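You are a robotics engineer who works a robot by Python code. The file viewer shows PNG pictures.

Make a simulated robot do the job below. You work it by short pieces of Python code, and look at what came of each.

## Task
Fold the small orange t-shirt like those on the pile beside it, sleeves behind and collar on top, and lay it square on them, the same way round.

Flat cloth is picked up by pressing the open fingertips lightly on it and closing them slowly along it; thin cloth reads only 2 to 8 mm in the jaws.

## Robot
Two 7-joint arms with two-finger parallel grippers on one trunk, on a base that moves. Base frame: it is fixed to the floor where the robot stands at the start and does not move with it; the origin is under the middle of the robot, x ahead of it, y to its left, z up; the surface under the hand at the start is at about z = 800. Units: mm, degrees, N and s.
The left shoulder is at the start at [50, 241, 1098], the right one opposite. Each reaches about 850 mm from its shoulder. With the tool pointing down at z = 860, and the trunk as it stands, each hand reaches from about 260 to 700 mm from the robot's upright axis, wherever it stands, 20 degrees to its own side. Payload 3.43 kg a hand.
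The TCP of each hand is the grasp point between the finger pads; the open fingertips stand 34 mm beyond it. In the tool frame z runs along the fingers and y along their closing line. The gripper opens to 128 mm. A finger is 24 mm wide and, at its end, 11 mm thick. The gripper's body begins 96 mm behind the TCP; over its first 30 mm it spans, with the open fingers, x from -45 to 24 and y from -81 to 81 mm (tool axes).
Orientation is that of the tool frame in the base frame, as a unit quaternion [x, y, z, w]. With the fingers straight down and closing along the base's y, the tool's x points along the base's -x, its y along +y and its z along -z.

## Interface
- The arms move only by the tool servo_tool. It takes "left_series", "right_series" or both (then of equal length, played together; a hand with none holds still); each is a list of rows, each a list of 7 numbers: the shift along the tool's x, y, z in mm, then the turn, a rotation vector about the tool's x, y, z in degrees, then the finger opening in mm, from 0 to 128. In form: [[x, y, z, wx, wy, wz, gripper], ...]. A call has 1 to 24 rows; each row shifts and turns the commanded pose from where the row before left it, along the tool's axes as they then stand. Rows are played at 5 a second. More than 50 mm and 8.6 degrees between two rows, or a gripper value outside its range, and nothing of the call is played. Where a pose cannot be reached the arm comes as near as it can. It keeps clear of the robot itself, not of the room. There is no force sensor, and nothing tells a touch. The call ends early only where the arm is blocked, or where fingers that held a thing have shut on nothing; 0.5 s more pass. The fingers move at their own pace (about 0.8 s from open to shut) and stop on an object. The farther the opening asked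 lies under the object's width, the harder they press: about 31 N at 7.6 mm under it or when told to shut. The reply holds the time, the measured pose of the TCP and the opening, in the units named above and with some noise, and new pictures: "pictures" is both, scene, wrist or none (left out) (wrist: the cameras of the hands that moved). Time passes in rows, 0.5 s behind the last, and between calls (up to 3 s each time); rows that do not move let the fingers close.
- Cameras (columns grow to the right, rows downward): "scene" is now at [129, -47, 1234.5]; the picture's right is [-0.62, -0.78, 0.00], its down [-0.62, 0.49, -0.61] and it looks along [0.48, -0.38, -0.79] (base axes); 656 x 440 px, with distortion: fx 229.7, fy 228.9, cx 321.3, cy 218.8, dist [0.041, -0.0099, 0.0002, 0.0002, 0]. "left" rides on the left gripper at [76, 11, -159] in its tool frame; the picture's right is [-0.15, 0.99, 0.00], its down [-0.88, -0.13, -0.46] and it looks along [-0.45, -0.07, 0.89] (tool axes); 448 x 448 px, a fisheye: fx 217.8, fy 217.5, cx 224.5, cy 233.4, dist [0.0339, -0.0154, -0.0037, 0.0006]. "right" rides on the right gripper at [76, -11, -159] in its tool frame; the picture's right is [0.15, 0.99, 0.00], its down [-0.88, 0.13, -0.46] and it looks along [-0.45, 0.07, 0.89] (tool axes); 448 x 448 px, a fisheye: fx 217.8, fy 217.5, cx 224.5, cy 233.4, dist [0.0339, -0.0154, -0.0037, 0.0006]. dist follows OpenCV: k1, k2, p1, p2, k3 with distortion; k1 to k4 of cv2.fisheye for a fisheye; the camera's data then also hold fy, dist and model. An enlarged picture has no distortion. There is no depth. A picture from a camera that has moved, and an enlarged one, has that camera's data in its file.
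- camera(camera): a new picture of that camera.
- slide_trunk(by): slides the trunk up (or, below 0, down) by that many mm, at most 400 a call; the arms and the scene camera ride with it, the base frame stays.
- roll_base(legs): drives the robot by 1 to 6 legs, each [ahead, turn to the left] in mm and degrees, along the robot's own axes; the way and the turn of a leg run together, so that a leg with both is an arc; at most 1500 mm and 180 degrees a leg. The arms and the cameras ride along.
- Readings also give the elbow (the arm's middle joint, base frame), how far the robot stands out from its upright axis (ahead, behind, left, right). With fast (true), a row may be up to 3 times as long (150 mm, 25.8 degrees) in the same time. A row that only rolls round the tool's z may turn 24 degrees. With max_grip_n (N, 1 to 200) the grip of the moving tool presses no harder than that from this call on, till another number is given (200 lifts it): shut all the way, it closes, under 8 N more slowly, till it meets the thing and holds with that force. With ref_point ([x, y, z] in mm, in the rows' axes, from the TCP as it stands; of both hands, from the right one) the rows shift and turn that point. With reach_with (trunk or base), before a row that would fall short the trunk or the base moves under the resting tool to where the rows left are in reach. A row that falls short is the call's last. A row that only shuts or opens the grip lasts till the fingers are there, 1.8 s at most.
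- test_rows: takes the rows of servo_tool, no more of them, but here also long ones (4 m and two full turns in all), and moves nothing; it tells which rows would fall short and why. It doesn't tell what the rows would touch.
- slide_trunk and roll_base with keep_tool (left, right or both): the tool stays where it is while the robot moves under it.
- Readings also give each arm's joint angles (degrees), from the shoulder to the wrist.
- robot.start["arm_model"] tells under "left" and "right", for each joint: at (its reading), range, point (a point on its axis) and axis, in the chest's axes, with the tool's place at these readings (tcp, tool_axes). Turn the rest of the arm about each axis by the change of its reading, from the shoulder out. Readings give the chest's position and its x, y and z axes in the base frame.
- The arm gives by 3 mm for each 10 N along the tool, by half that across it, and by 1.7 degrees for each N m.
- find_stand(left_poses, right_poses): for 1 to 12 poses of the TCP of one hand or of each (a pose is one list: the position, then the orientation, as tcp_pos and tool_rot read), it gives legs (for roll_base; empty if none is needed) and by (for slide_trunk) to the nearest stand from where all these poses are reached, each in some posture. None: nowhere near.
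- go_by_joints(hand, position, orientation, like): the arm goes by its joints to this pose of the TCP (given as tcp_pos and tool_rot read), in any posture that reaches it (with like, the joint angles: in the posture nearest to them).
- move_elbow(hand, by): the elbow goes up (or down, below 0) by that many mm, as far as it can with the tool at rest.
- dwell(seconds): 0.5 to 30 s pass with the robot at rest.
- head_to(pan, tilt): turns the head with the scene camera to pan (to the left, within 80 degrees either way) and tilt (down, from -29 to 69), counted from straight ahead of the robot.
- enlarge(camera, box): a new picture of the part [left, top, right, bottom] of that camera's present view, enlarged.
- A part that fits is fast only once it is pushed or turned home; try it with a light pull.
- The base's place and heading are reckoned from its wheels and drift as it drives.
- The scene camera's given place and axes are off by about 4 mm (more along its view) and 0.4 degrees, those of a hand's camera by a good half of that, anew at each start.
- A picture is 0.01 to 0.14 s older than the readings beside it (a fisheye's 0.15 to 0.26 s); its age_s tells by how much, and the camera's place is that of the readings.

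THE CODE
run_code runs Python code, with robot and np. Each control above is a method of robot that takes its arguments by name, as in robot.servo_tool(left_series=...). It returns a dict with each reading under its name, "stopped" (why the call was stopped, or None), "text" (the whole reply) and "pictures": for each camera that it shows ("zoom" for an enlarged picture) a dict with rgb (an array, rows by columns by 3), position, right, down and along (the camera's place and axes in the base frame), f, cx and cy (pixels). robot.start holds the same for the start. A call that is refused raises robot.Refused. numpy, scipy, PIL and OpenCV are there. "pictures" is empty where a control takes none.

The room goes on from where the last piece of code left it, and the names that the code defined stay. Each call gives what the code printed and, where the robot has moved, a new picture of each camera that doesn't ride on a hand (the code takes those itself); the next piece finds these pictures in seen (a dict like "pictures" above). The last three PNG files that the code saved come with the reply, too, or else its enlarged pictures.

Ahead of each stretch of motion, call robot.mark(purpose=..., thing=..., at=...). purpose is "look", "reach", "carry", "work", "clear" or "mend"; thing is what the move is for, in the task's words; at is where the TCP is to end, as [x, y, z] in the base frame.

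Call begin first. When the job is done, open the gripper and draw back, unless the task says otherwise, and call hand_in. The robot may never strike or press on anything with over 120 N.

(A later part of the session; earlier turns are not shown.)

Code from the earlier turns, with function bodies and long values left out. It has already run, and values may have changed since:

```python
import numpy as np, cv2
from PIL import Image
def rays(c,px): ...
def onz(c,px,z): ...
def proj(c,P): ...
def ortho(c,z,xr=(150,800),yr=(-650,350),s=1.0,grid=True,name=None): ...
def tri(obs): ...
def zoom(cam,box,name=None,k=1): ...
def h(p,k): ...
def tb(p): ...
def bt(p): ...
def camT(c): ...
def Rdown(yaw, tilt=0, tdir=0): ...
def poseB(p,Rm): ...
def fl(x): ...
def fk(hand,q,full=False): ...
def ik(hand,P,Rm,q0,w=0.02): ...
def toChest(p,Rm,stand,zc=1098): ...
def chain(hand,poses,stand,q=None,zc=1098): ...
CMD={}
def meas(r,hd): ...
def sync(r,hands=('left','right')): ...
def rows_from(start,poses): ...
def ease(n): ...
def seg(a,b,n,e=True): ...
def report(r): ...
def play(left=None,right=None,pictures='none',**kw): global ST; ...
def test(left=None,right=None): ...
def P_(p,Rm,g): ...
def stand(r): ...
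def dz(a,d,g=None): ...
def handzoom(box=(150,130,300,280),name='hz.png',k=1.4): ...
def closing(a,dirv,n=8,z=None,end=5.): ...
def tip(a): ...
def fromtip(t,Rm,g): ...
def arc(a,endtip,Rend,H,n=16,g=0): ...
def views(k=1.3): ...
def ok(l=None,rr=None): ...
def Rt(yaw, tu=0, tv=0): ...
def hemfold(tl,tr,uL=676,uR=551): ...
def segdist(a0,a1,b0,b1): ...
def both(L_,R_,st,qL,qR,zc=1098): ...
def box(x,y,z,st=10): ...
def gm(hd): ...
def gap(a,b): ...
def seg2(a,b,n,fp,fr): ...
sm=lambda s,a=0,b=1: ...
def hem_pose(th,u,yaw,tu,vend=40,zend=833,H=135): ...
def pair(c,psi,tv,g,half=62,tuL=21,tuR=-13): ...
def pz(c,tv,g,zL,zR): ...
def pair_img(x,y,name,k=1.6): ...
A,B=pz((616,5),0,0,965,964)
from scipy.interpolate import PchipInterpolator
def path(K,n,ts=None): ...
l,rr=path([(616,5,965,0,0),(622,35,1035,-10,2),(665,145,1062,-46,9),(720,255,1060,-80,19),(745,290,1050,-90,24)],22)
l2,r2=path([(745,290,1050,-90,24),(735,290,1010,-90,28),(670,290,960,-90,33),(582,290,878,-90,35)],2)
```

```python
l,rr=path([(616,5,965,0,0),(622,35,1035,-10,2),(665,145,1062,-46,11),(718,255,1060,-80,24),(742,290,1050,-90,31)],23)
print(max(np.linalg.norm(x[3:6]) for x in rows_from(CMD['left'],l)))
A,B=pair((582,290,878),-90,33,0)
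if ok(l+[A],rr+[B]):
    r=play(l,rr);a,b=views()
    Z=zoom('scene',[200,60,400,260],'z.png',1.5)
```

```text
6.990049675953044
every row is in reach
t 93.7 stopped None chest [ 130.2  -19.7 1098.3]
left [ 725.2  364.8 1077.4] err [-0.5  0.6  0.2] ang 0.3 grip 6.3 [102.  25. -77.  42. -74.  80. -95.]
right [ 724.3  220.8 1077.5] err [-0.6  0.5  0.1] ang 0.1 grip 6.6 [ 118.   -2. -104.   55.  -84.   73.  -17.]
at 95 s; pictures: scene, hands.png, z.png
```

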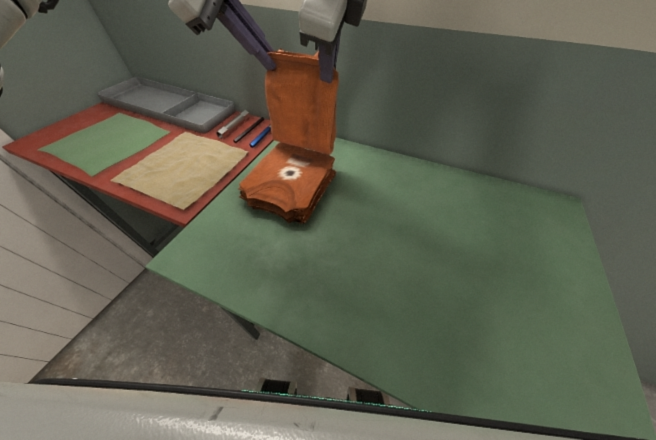

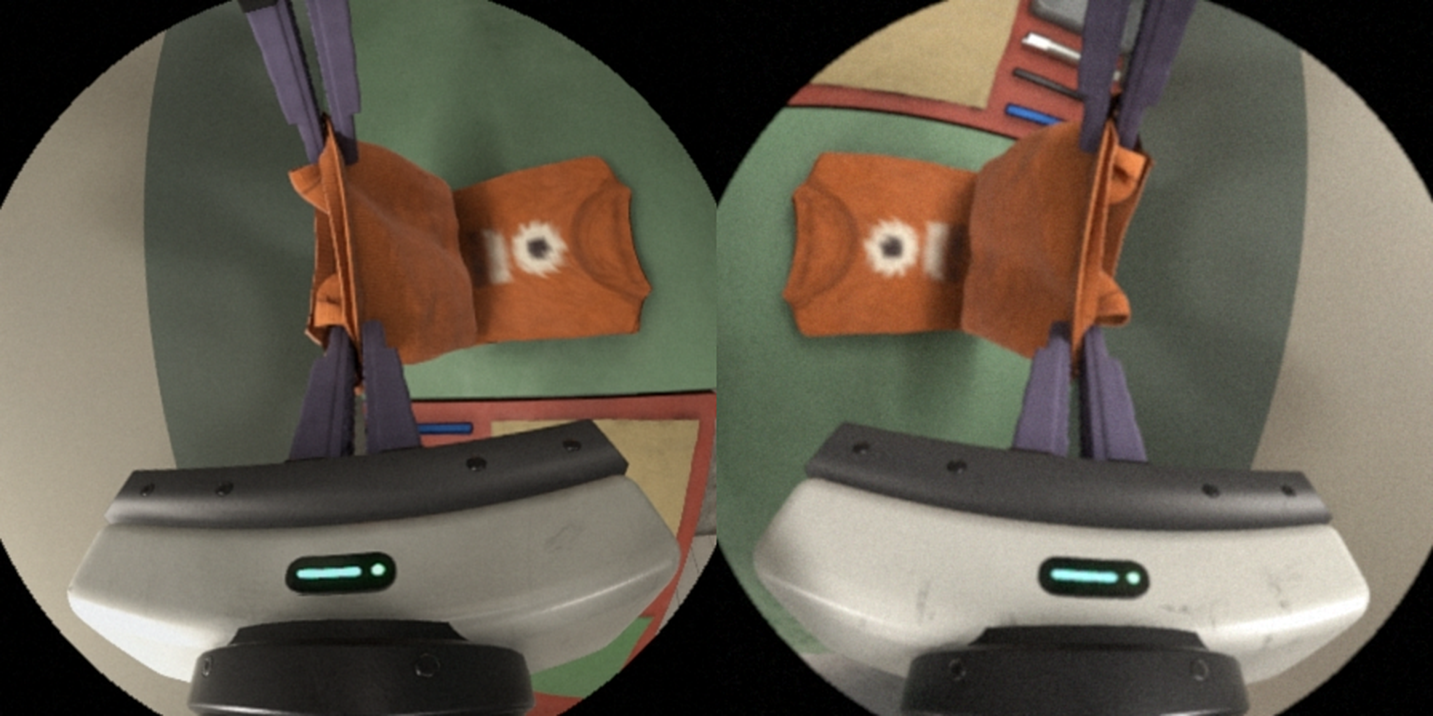

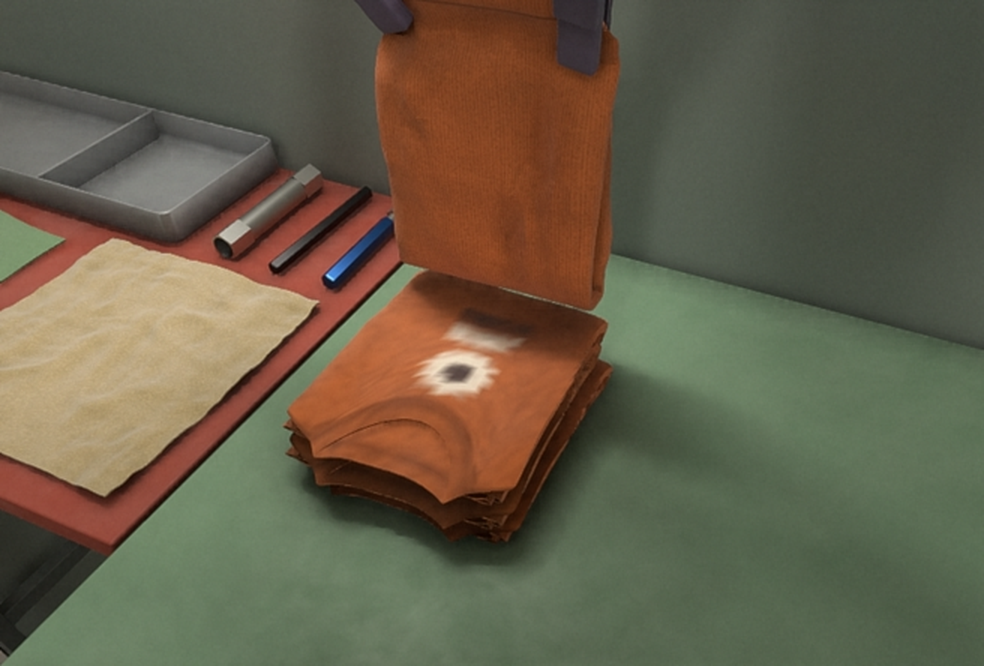

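```python
def onu(c,px,u):
    c=camT(c);d=rays(c,px);t=(u-c['position'][0])/d[:,0];return c['position']+d*t[:,None]
for u in (725,740,755): print(u,onu(Z,h([(402,263),(595,309),(378,60),(618,60)],1.5),u).round().tolist())
for zz in (880,895): print(zz,bt(onz(a,h([(452,185),(460,250),(476,340)],1.6),zz)).round().tolist(),bt(onz(b,h([(976-717,175),(968-717,260),(962-717,325)],1.6),zz)).round().tolist())
a_=ortho(camT(a),854,xr=(490,800),yr=(160,420),s=2);b_=ortho(camT(b),854,xr=(490,800),yr=(160,420),s=2)
Image.fromarray(np.hstack([a_,b_])).save('o.png')
```

```text
725 [[725.0, 380.0, 870.0], [725.0, 210.0, 876.0], [725.0, 369.0, 1024.0], [725.0, 201.0, 1050.0]]
740 [[740.0, 392.0, 858.0], [740.0, 215.0, 864.0], [740.0, 380.0, 1017.0], [740.0, 207.0, 1044.0]]
755 [[755.0, 403.0, 846.0], [755.0, 221.0, 852.0], [755.0, 391.0, 1010.0], [755.0, 212.0, 1038.0]]
880 [[717.0, 205.0, 880.0], [721.0, 275.0, 880.0], [718.0, 367.0, 880.0]] [[711.0, 362.0, 880.0], [716.0, 277.0, 880.0], [716.0, 212.0, 880.0]]
895 [[713.0, 211.0, 895.0], [717.0, 278.0, 895.0], [714.0, 366.0, 895.0]] [[707.0, 358.0, 895.0], [712.0, 276.0, 895.0], [712.0, 215.0, 895.0]]
at 95 s; pictures: o.png
```

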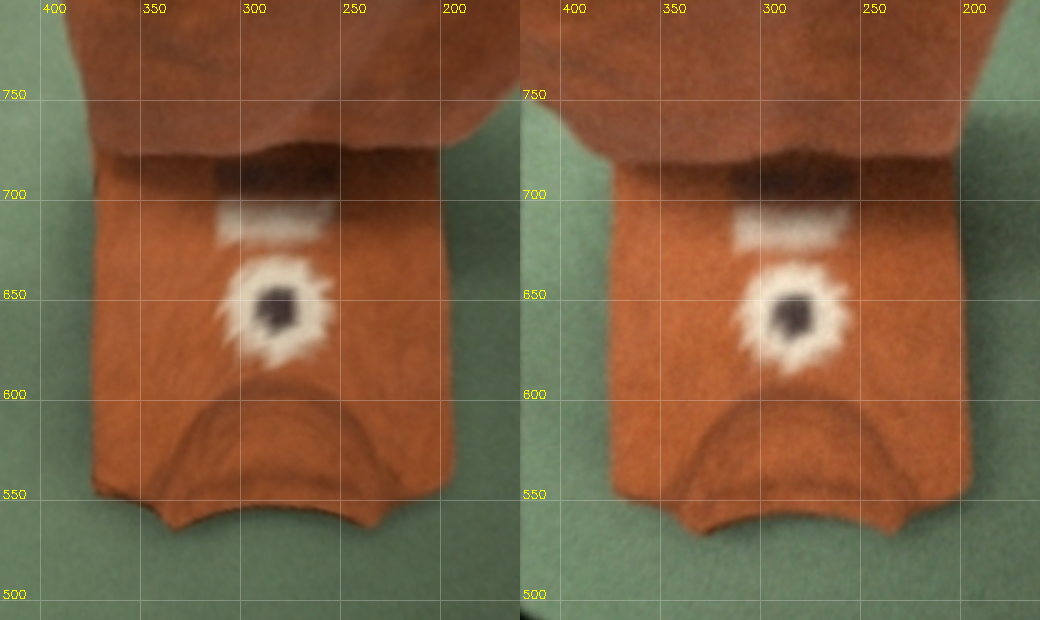

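```python
l,rr=path([(742,290,1050,-90,31),(768,288.5,1044,-90,37),(774,288,1028,-90,39),(728,287.5,996,-90,39),(680,287.5,960,-90,38),(630,287.5,914,-90,36),(592,287.5,879,-90,34)],22,ts=[0,.13,.24,.44,.62,.82,1])
if ok(l,rr):
    robot.mark(purpose='carry',thing='folded t-shirt, onto the pile',at=fl(tb(l[-1][0])))
    r=play(l,rr);a,b=views()
    Z=zoom('scene',[210,110,370,250],'z.png',1.5)
    a_=ortho(camT(a),868,xr=(490,800),yr=(160,420),s=2);b_=ortho(camT(b),868,xr=(490,800),yr=(160,420),s=2)
    Image.fromarray(np.hstack([a_,b_])).save('o.png')
```

```text
every row is in reach
t 99.9 stopped None chest [ 130.3  -19.6 1098.1]
left [574.  361.7 905.5] err [-0.3 -0.   0.2] ang 0.3 grip 6.3 [ 83.  63. -83. 102. -81.  53. -80.]
right [573.4 218.2 905.9] err [-0.1  0.3  0.4] ang 0.4 grip 6.6 [ 116.   -5. -115.   96. -104.   66.   31.]
at 101 s; pictures: scene, hands.png, z.png, o.png
```

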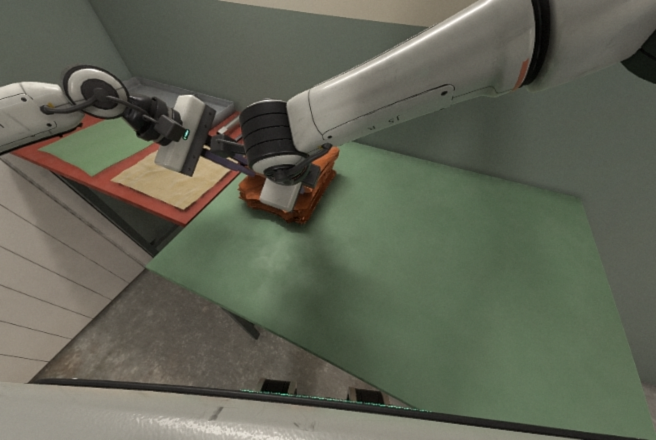

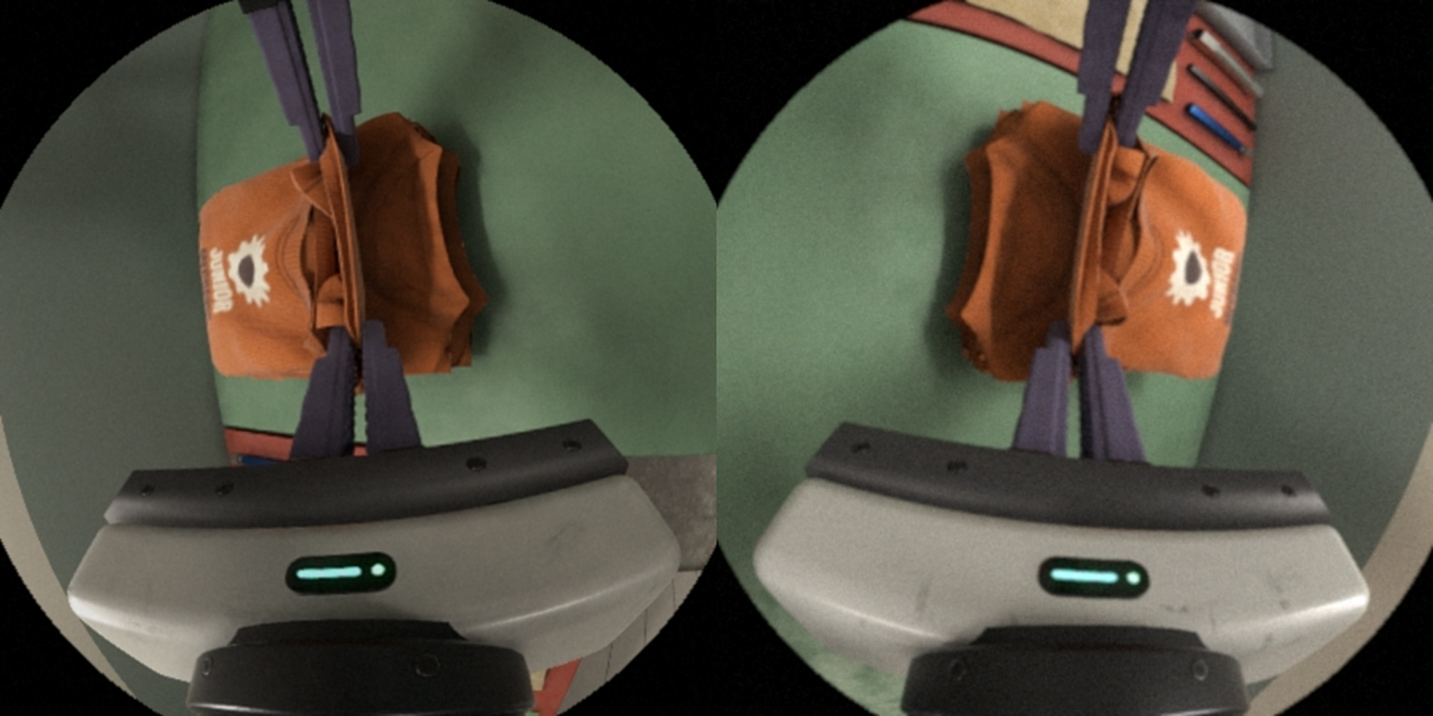

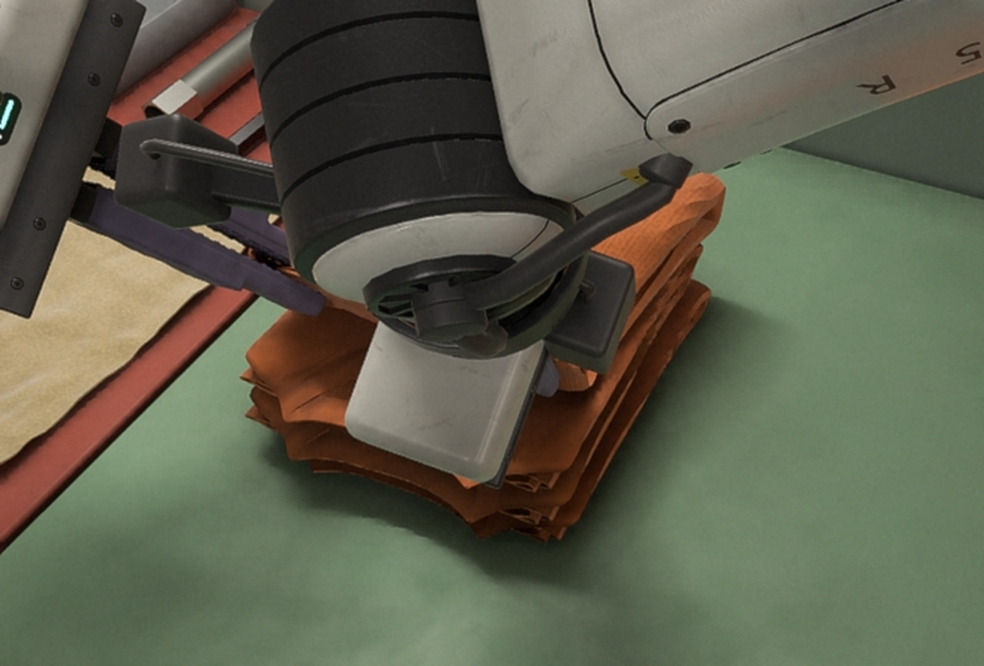

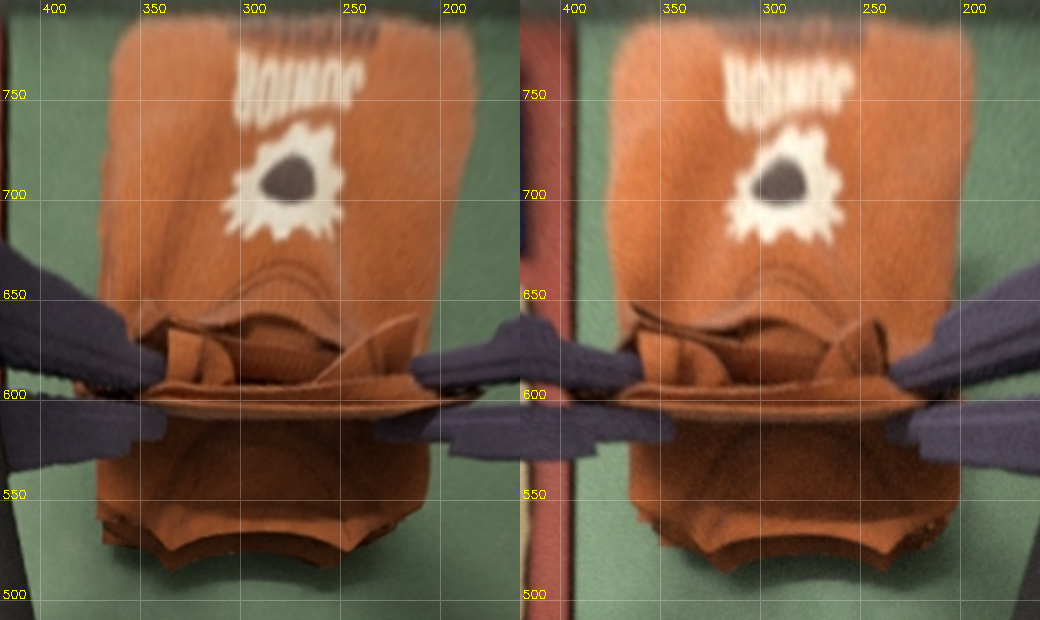

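```python
def onv(c,px,v):
    c=camT(c);d=rays(c,px);t=(v-c['position'][1])/d[:,1];return c['position']+d*t[:,None]
zz=zoom('scene',[300,130,360,200],'z.png',1.8)
for v in (198,205,212): print(v,onv(Z,h([(720,180),(724,200),(718,222),(702,250),(708,290)],1.5),v).round().tolist())
za=zoom('left',[110,90,250,260]);zb=zoom('right',[200,80,350,260]);pair_img(za,zb,'hz.png')
P,e=tri([(a,h((248,271),1.6)),(b,h((1192-717,265),1.6))]);print('dot',bt(P),e)
print(camT(a)['position'],camT(b)['position'])
```

```text
198 [[745.0, 198.0, 883.0], [754.0, 198.0, 865.0], [746.0, 198.0, 855.0], [722.0, 198.0, 853.0], [736.0, 198.0, 814.0]]
205 [[765.0, 205.0, 868.0], [774.0, 205.0, 849.0], [766.0, 205.0, 839.0], [742.0, 205.0, 837.0], [756.0, 205.0, 796.0]]
212 [[785.0, 212.0, 853.0], [795.0, 212.0, 833.0], [787.0, 212.0, 823.0], [761.0, 212.0, 820.0], [776.0, 212.0, 778.0]]
dot [668.7 287.4 895.5] [array([ 0.5, -0.1]), array([0.4, 0.1])]
[ 465.6  346.7 1044.6] [ 467.2  258.4 1042.1]
at 105 s; pictures: z.png, hz.png
```

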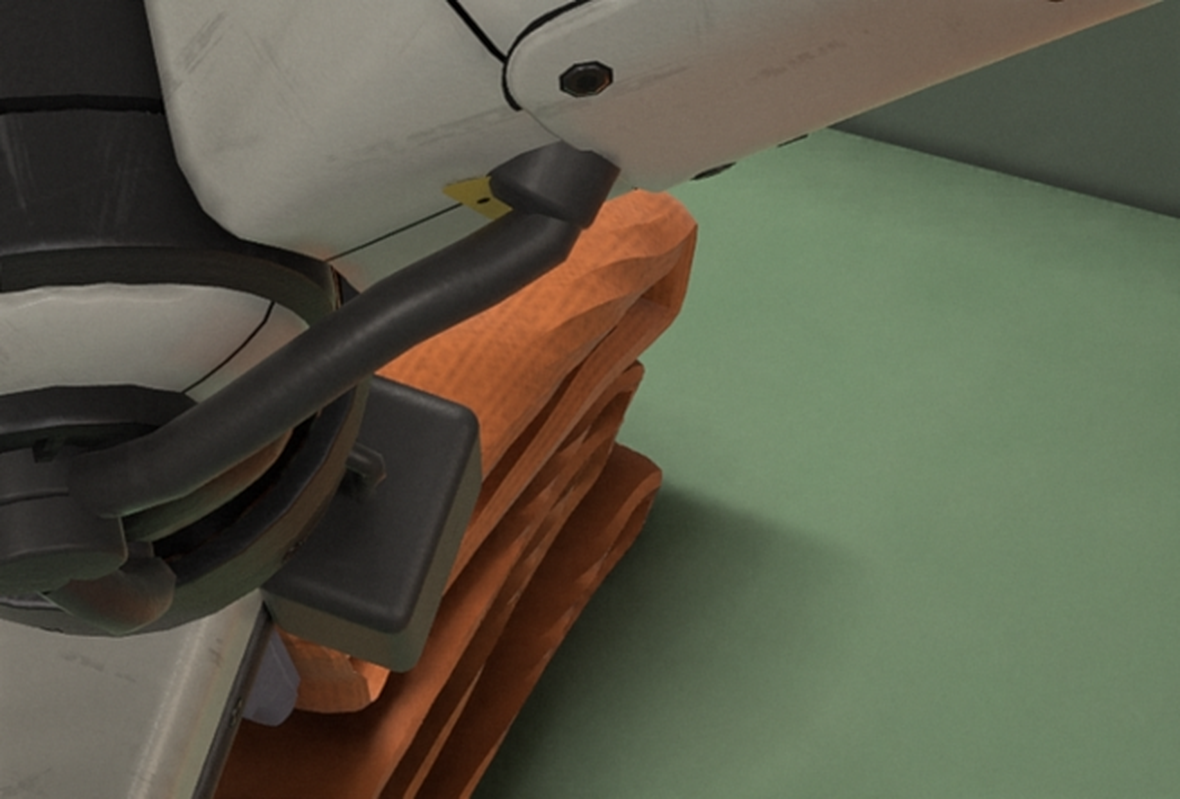

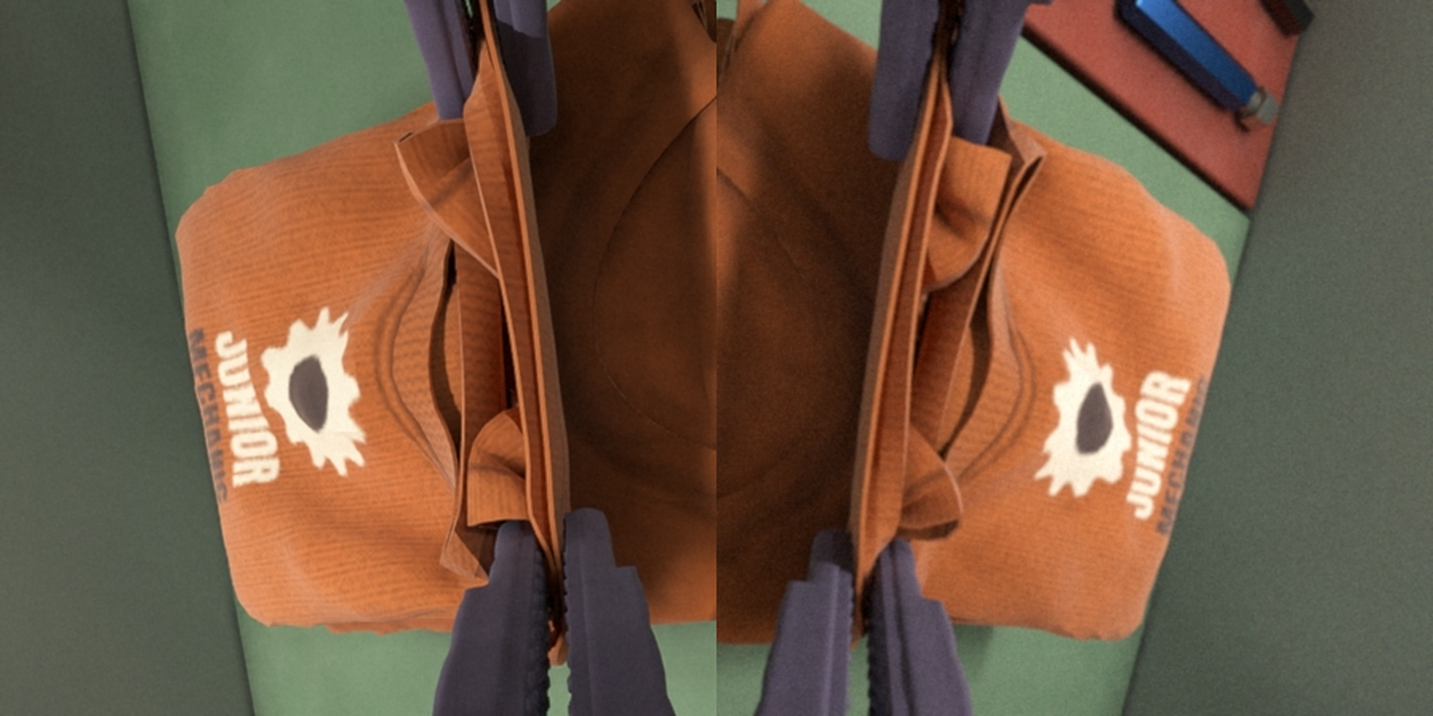

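```python
def pp_(u,z,tv,g,v=286.5):
    A,B=pair((u,v,z),-90,tv,g);return A,dz(B,-1)
K=[pp_(587,878,34,0),pp_(580,877,34,0),pp_(574,876,34,0)]
K2=[pp_(573,876,33,12),pp_(569,876,30,22),pp_(563,875,25,22),pp_(555,873,19,22),pp_(545,872,13,22),pp_(534,871,7,22),pp_(523,872,3,22),pp_(514,880,0,22),pp_(509,900,0,22),pp_(509,928,0,22),pp_(511,950,0,22)]
if ok([k[0] for k in K+K2],[k[1] for k in K+K2]):
    r=play([k[0] for k in K],[k[1] for k in K])
    a=robot.camera(camera='left')['pictures']['left'];b=robot.camera(camera='right')['pictures']['right']
    def dot(c):
        im=c['rgb'].astype(int);m=((im[...,2]>150)&(im[...,0]>190)&(im[...,1]>170)).astype(np.uint8)
        return m
    zz=zoom('scene',[290,125,360,205],'z.png',1.8)
    za=zoom('left',[110,90,250,260]);zb=zoom('right',[200,80,350,260]);pair_img(za,zb,'hz.png')
```

```text
every row is in reach
t 109.7 stopped None chest [ 130.3  -19.7 1098.1]
left [556.1 361.3 902.6] err [-0.2  0.7  0.3] ang 0.3 grip 6.3 [ 82.  66. -83. 106. -82.  53. -80.]
right [554.9 217.3 902.6] err [-0.6  0.4  0.1] ang 0.4 grip 6.6 [ 116.   -6. -114.   98. -104.   67.   34.]
at 110 s; pictures: scene, z.png, hz.png
```

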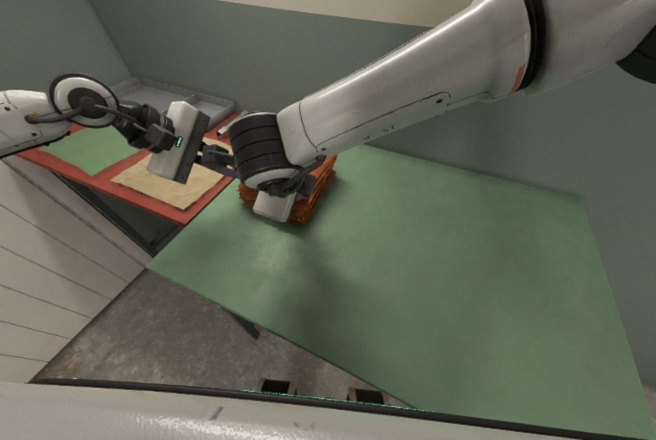

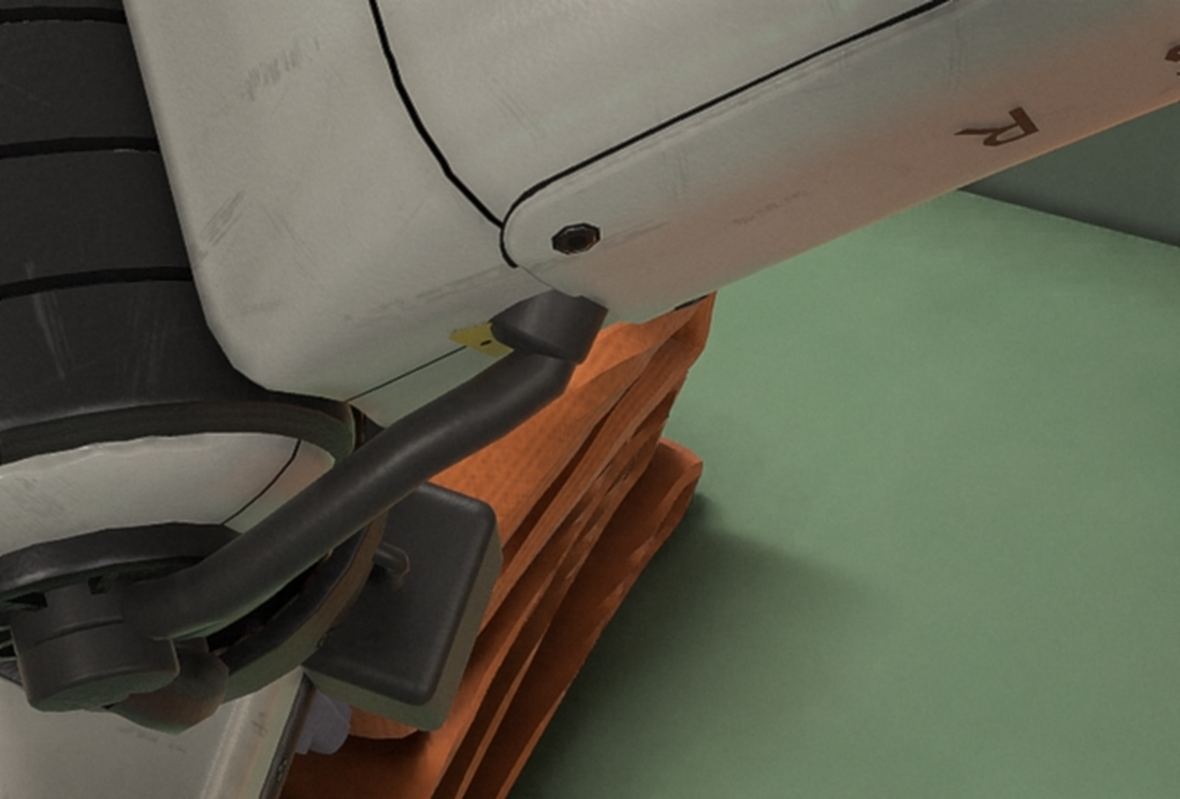

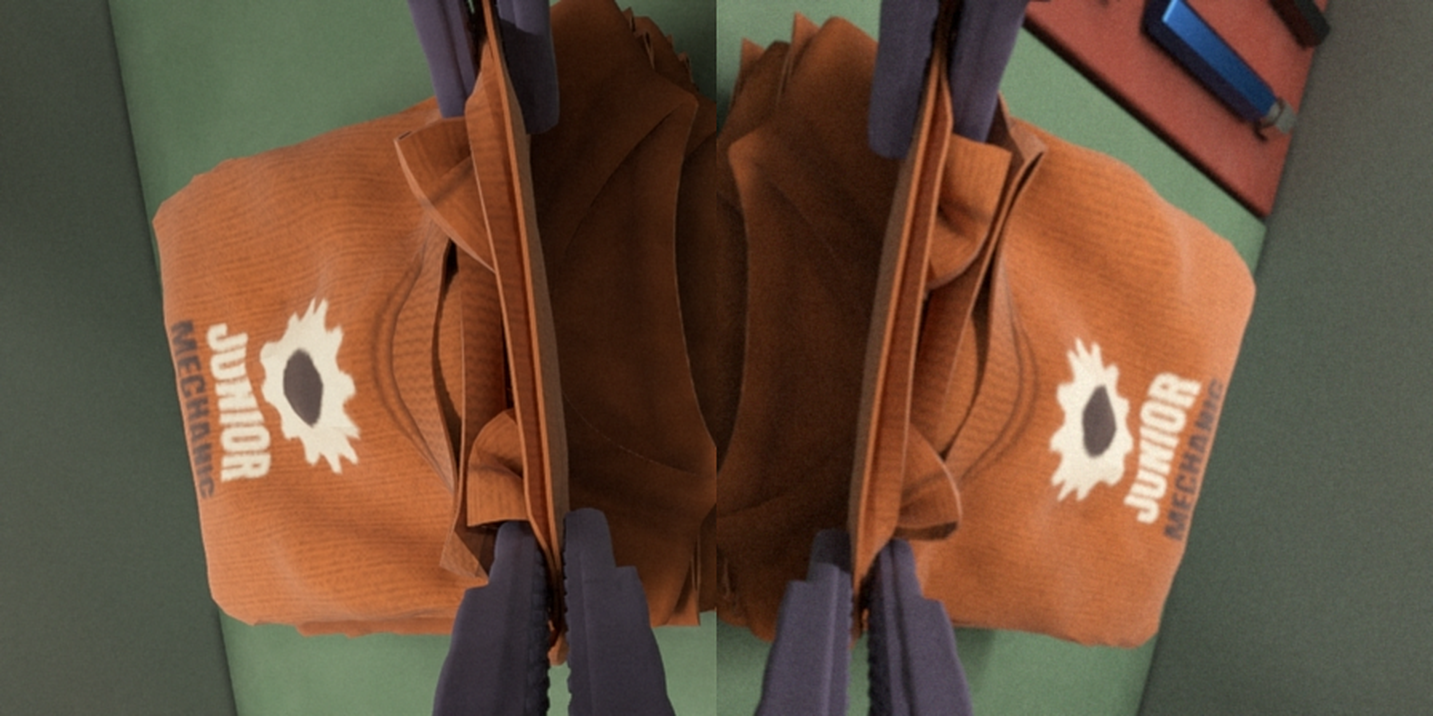

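```python
robot.mark(purpose='clear',thing='folded t-shirt on the pile',at=fl(tb(K2[-1][0][0])))
r=play([k[0] for k in K2],[k[1] for k in K2])
a,b=views()
za=zoom('left',[90,70,290,290]);zb=zoom('right',[160,60,360,280]);pair_img(za,zb,'hz.png')
Z=zoom('scene',[210,110,370,250],'z.png',1.5)
```

```text
t 112.6 stopped None chest [ 130.3  -19.5 1097.4]
left [510.2 360.5 981.6] err [-0.8 -0.2 -0.1] ang 0.3 grip 22.4 [ 99.  50. -84.  85. -65.  97. -70.]
right [509.8 217.3 982.7] err [-1.2  0.4  0.6] ang 0.2 grip 21.7 [112.   4. -96.  83. -69.  75.   7.]
at 113 s; pictures: scene, hands.png, hz.png, z.png
```

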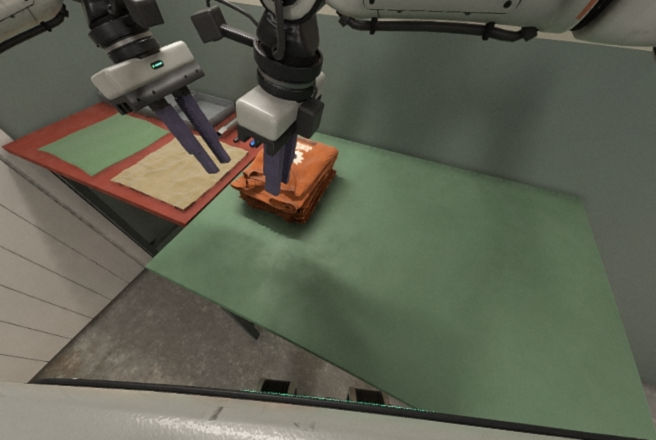

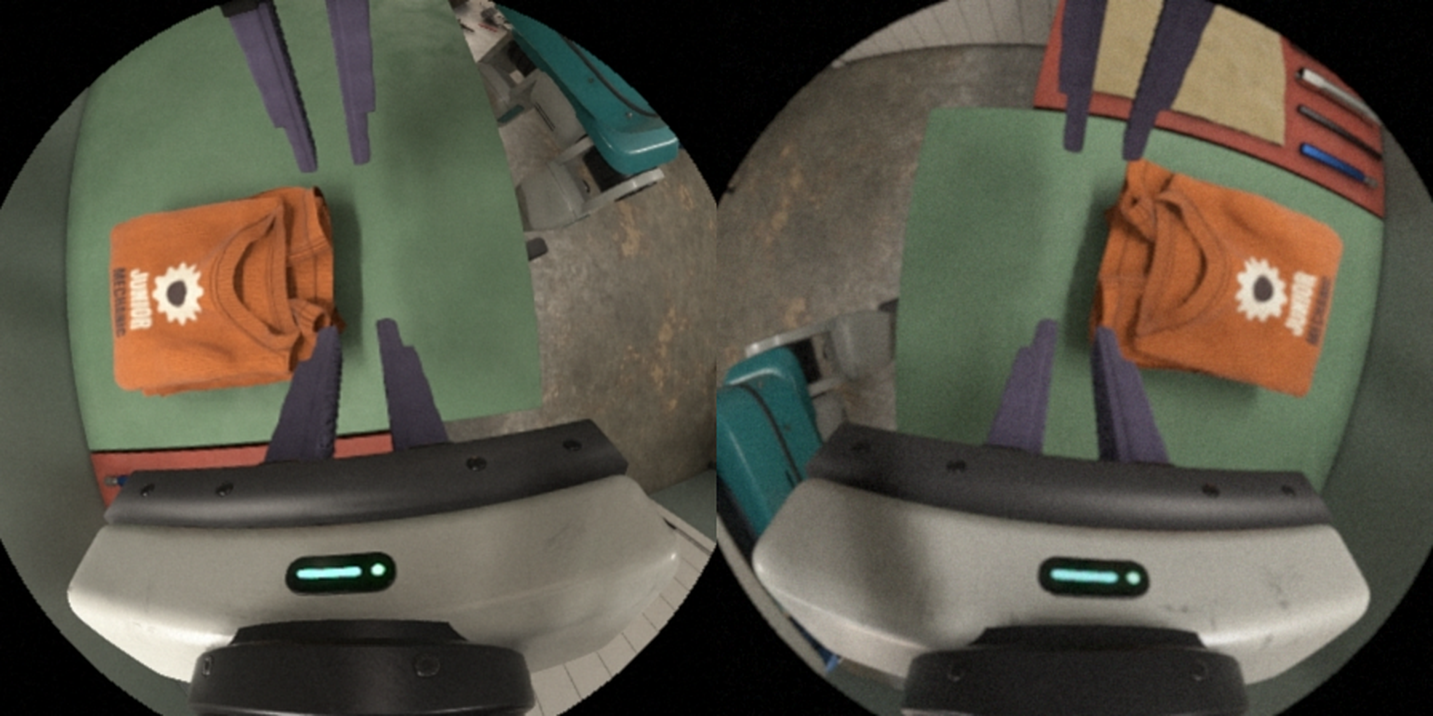

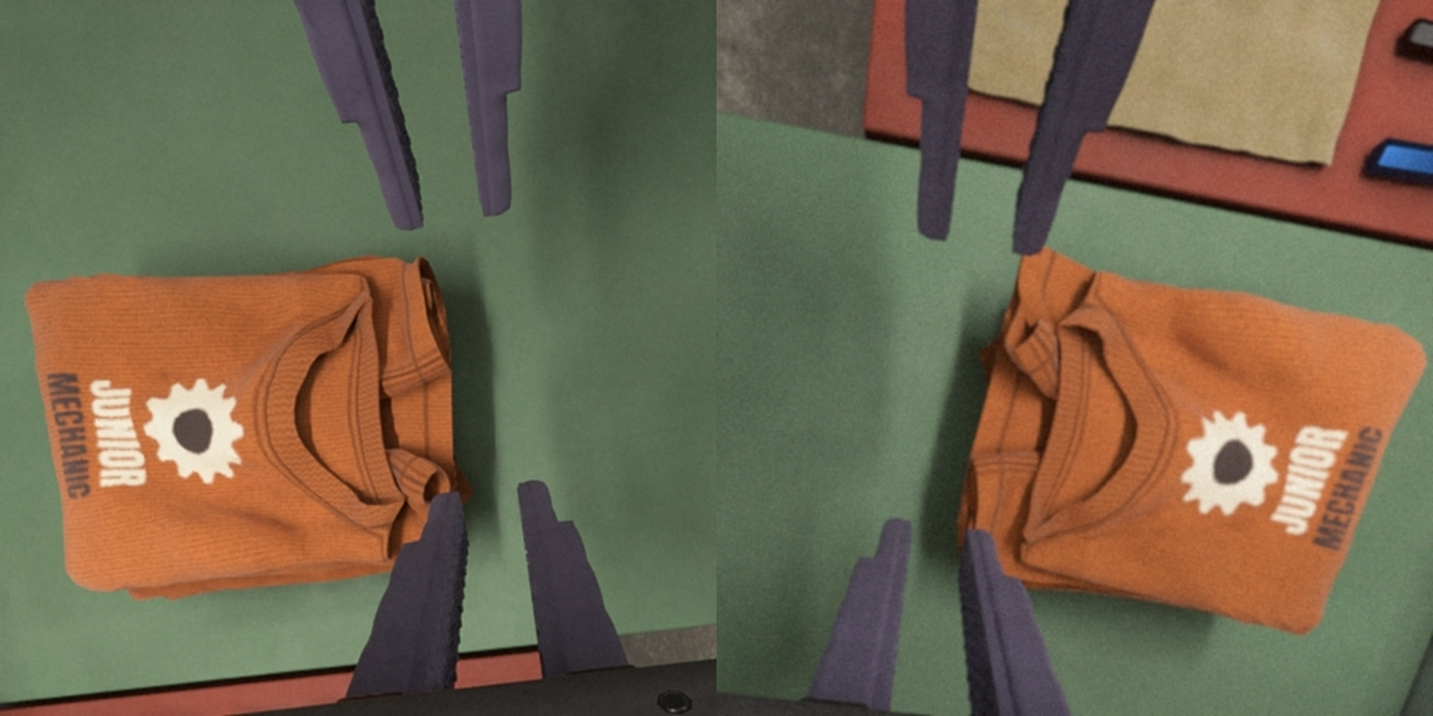

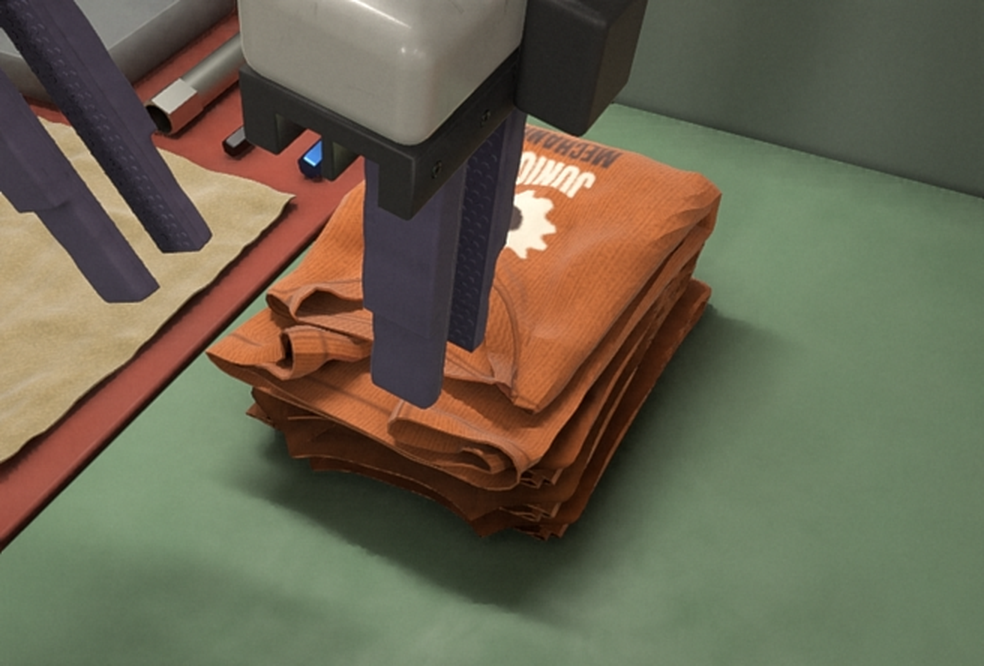

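```python
La_,Rb_=a,b
za=zoom('left',[60,100,230,270]);zb=zoom('right',[215,85,405,275]);pair_img(za,zb,'hz.png')
for zz in (868,882):
    a_=ortho(camT(za),zz,xr=(500,790),yr=(170,410),s=2.6);b_=ortho(camT(zb),zz,xr=(500,790),yr=(170,410),s=2.6)
    Image.fromarray(np.hstack([a_,b_])).save('o%d.png'%zz)
```

```text
at 113 s; pictures: hz.png, o868.png, o882.png
```

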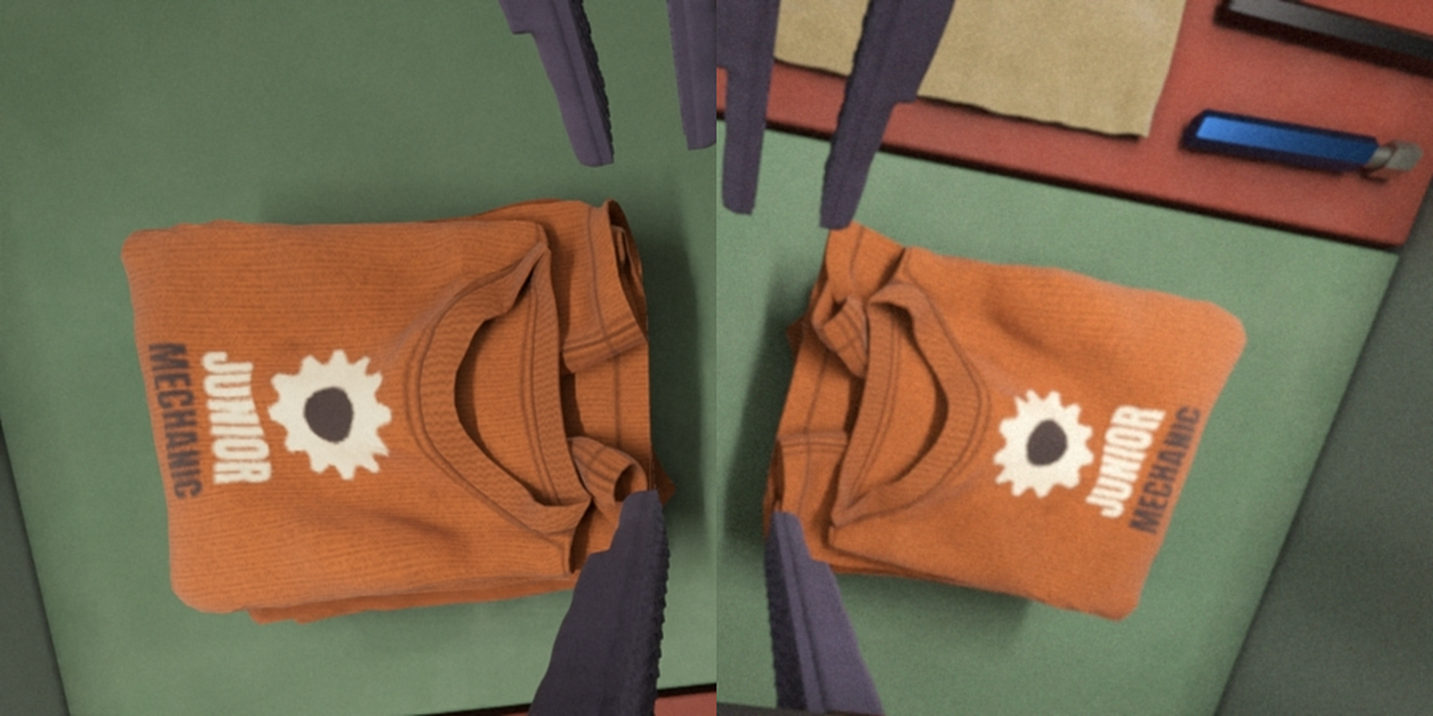

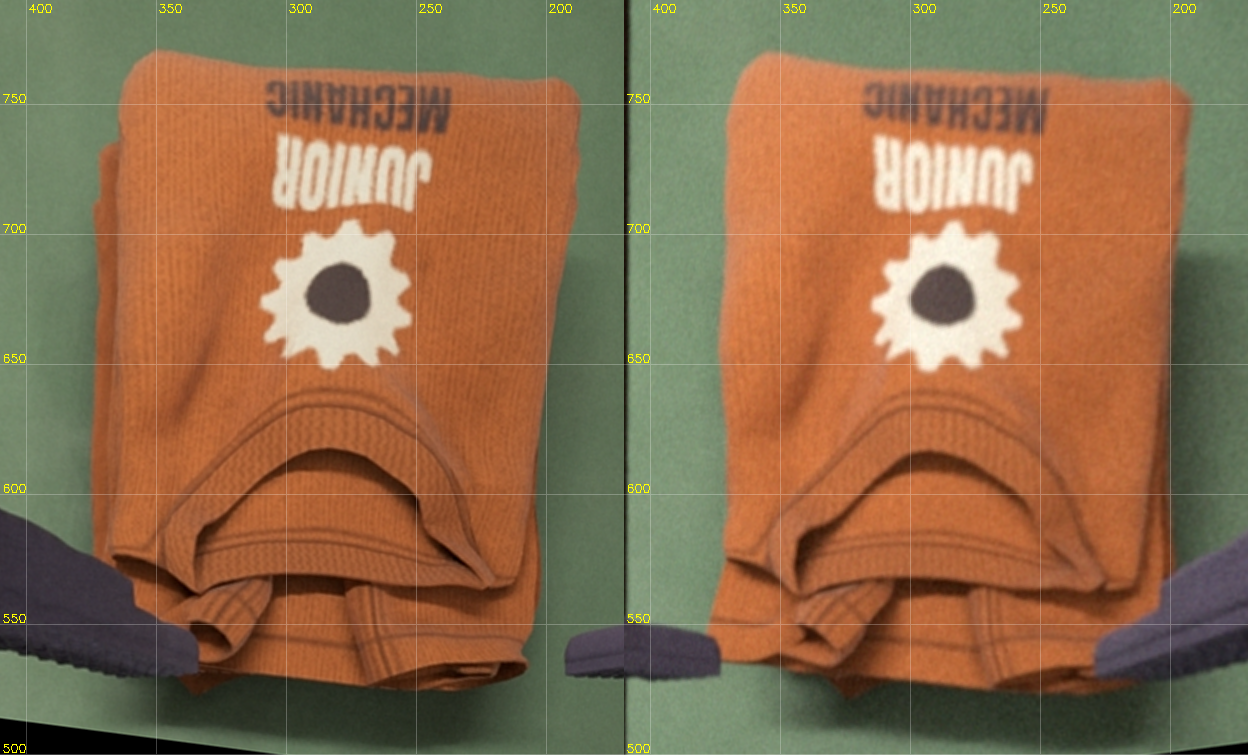

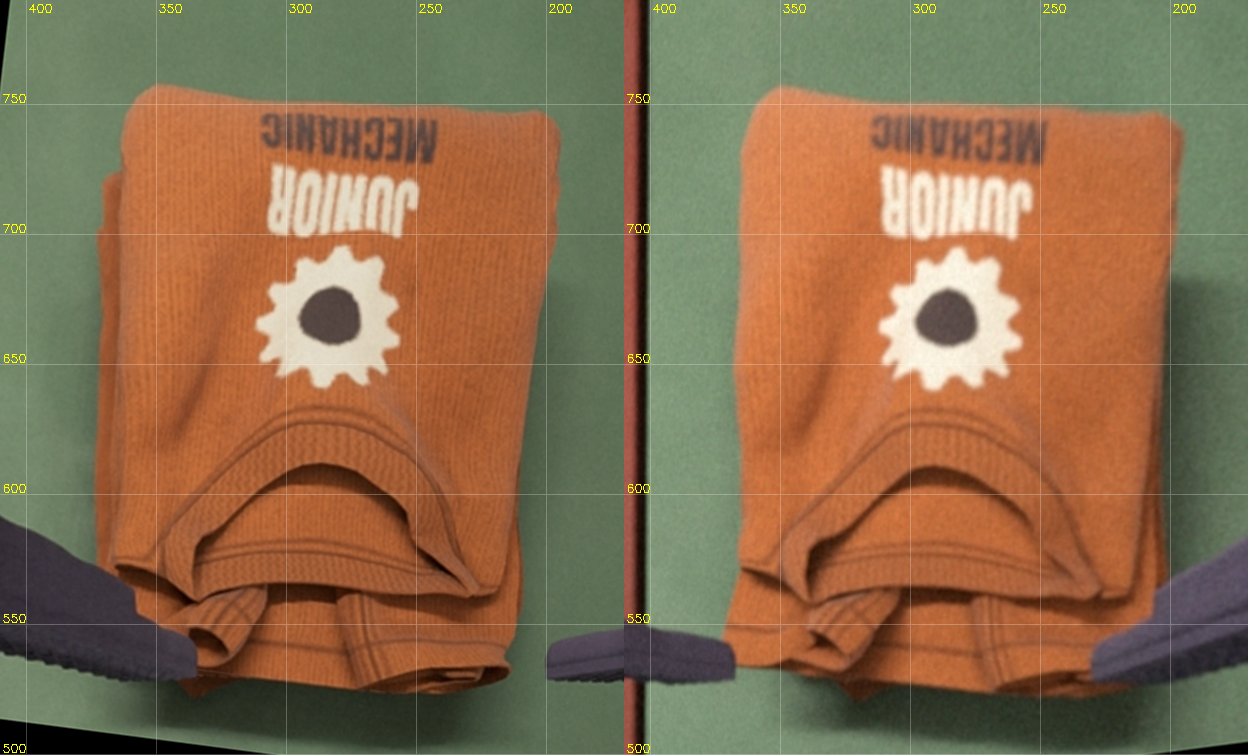

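```python
zc=zoom('left',[140,125,225,245]);zd=zoom('right',[220,110,305,235])
pair_img(zc,zd,'hz.png')
from scipy.ndimage import gaussian_filter
def hmap(c1,c2,xr,yr,zs,s=2,sig=5):
    sc=[]
    for z in zs:
        A=cv2.cvtColor(ortho(camT(c1),z,xr,yr,s,grid=False),cv2.COLOR_RGB2GRAY).astype(float);B=cv2.cvtColor(ortho(camT(c2),z,xr,yr,s,grid=False),cv2.COLOR_RGB2GRAY).astype(float)
        A=gaussian_filter(A,1)-gaussian_filter(A,6);B=gaussian_filter(B,1)-gaussian_filter(B,6)
        sc.append(gaussian_filter(A*B,sig)/np.sqrt(gaussian_filter(A*A,sig)*gaussian_filter(B*B,sig)+1e-3))
    sc=np.array(sc);return np.array(zs)[sc.argmax(0)],sc.max(0)
xr=(510,770);yr=(185,385)
H,C=hmap(za,zb,xr,yr,list(range(846,912,2)),sig=7)
print('     ',' '.join('%4d'%v for v in range(370,195,-12)))
for u in list(range(750,610,-20))+list(range(610,520,-8)):
    print(u,' ',' '.join('%4d'%H[int((xr[1]-u)*2),int((yr[1]-v)*2)] if C[int((xr[1]-u)*2),int((yr[1]-v)*2)]>.6 else '   .' for v in range(370,195,-12)))
for nm,p,q in [('tipL',(585,507),(868,303)),('tipR',(540,245),(838,527)),('shL',(570,572),(905,250)),('dot',(329,413),(1045,443)),('hemflapR',(645,342),(778,443))]:
    P,e=tri([(za,h(p,1.6)),(zb,h((q[0]-717,q[1]),1.6))]);print(nm,bt(P),e)
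zs_=zoom('scene',[225,155,320,220],'z.png',1.8)
```

```text
370  358  346  334  322  310  298  286  274  262  250  238  226  214  202
750      .  882  886  892  890  888  884  884  884  884  884    .  882  876    .
730      .    .    .  908  906  898  898  908  896  898  898  902  900  896    .
710      .  890    .    .    .  898  896  894  894  896  894    .    .    .    .
690    886  888    .    .    .  894  886  890  892  892  892    .    .    .    .
670      .  890    .    .    .  884  888  888  894  886  884    .    .    .  880
650      .    .    .  886  884  884  894  896  890  886  884    .    .    .  874
630      .    .  882  882  880    .  898  896  896    .    .    .    .  880  878
610      .    .    .  876  880  880  884  898  898  898  890    .    .  876  874
602      .    .  876  878  878  878  878  908  898  892  890  886  886  878  876
594    880    .  880  880  876  876  880  898  892  892  888  886    .  878    .
586    878  884  886  884  876  846    .  908  894  886  882  882  880  876    .
578      .  888  888  890  860  860    .  900  890  884  884  884  880  874    .
570      .  890  890  892  864  872  890  904  894  886  884  886  884  872  866
562      .  888  892    .  864  874  864  910  904  890  868  890  860  860  866
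554      .    .    .    .    .  876  868  874    .  878  874  870  868  866    .
546      .    .    .    .  892  880  878  874    .    .  890  878    .    .    .
538      .    .    .  894    .  878  894  880  874  882  866  848    .    .    .
530      .    .    .  890  874  888  902  894  874  870  864  846    .    .    .
522      .  910    .    .    .  900  906  900  880  868    .  846    .    .  896
tipL [559.6 337.8 885. ] [array([ 2.5, -0.4]), array([2.2, 0.1])]
tipR [564.8 226.6 880.8] [array([-0.2, -0. ]), array([-0.1, -0.1])]
shL [573.2 365.3 879.1] [array([ 0.9, -0.2]), array([0.9, 0. ])]
dot [659.9 285.  894.2] [array([ 1.4, -0.1]), array([1.2, 0.1])]
hemflapR [527.6 266.8 860.3] [array([ 0.8, -0.2]), array([0.7, 0.1])]
at 113 s; pictures: hz.png, z.png
```

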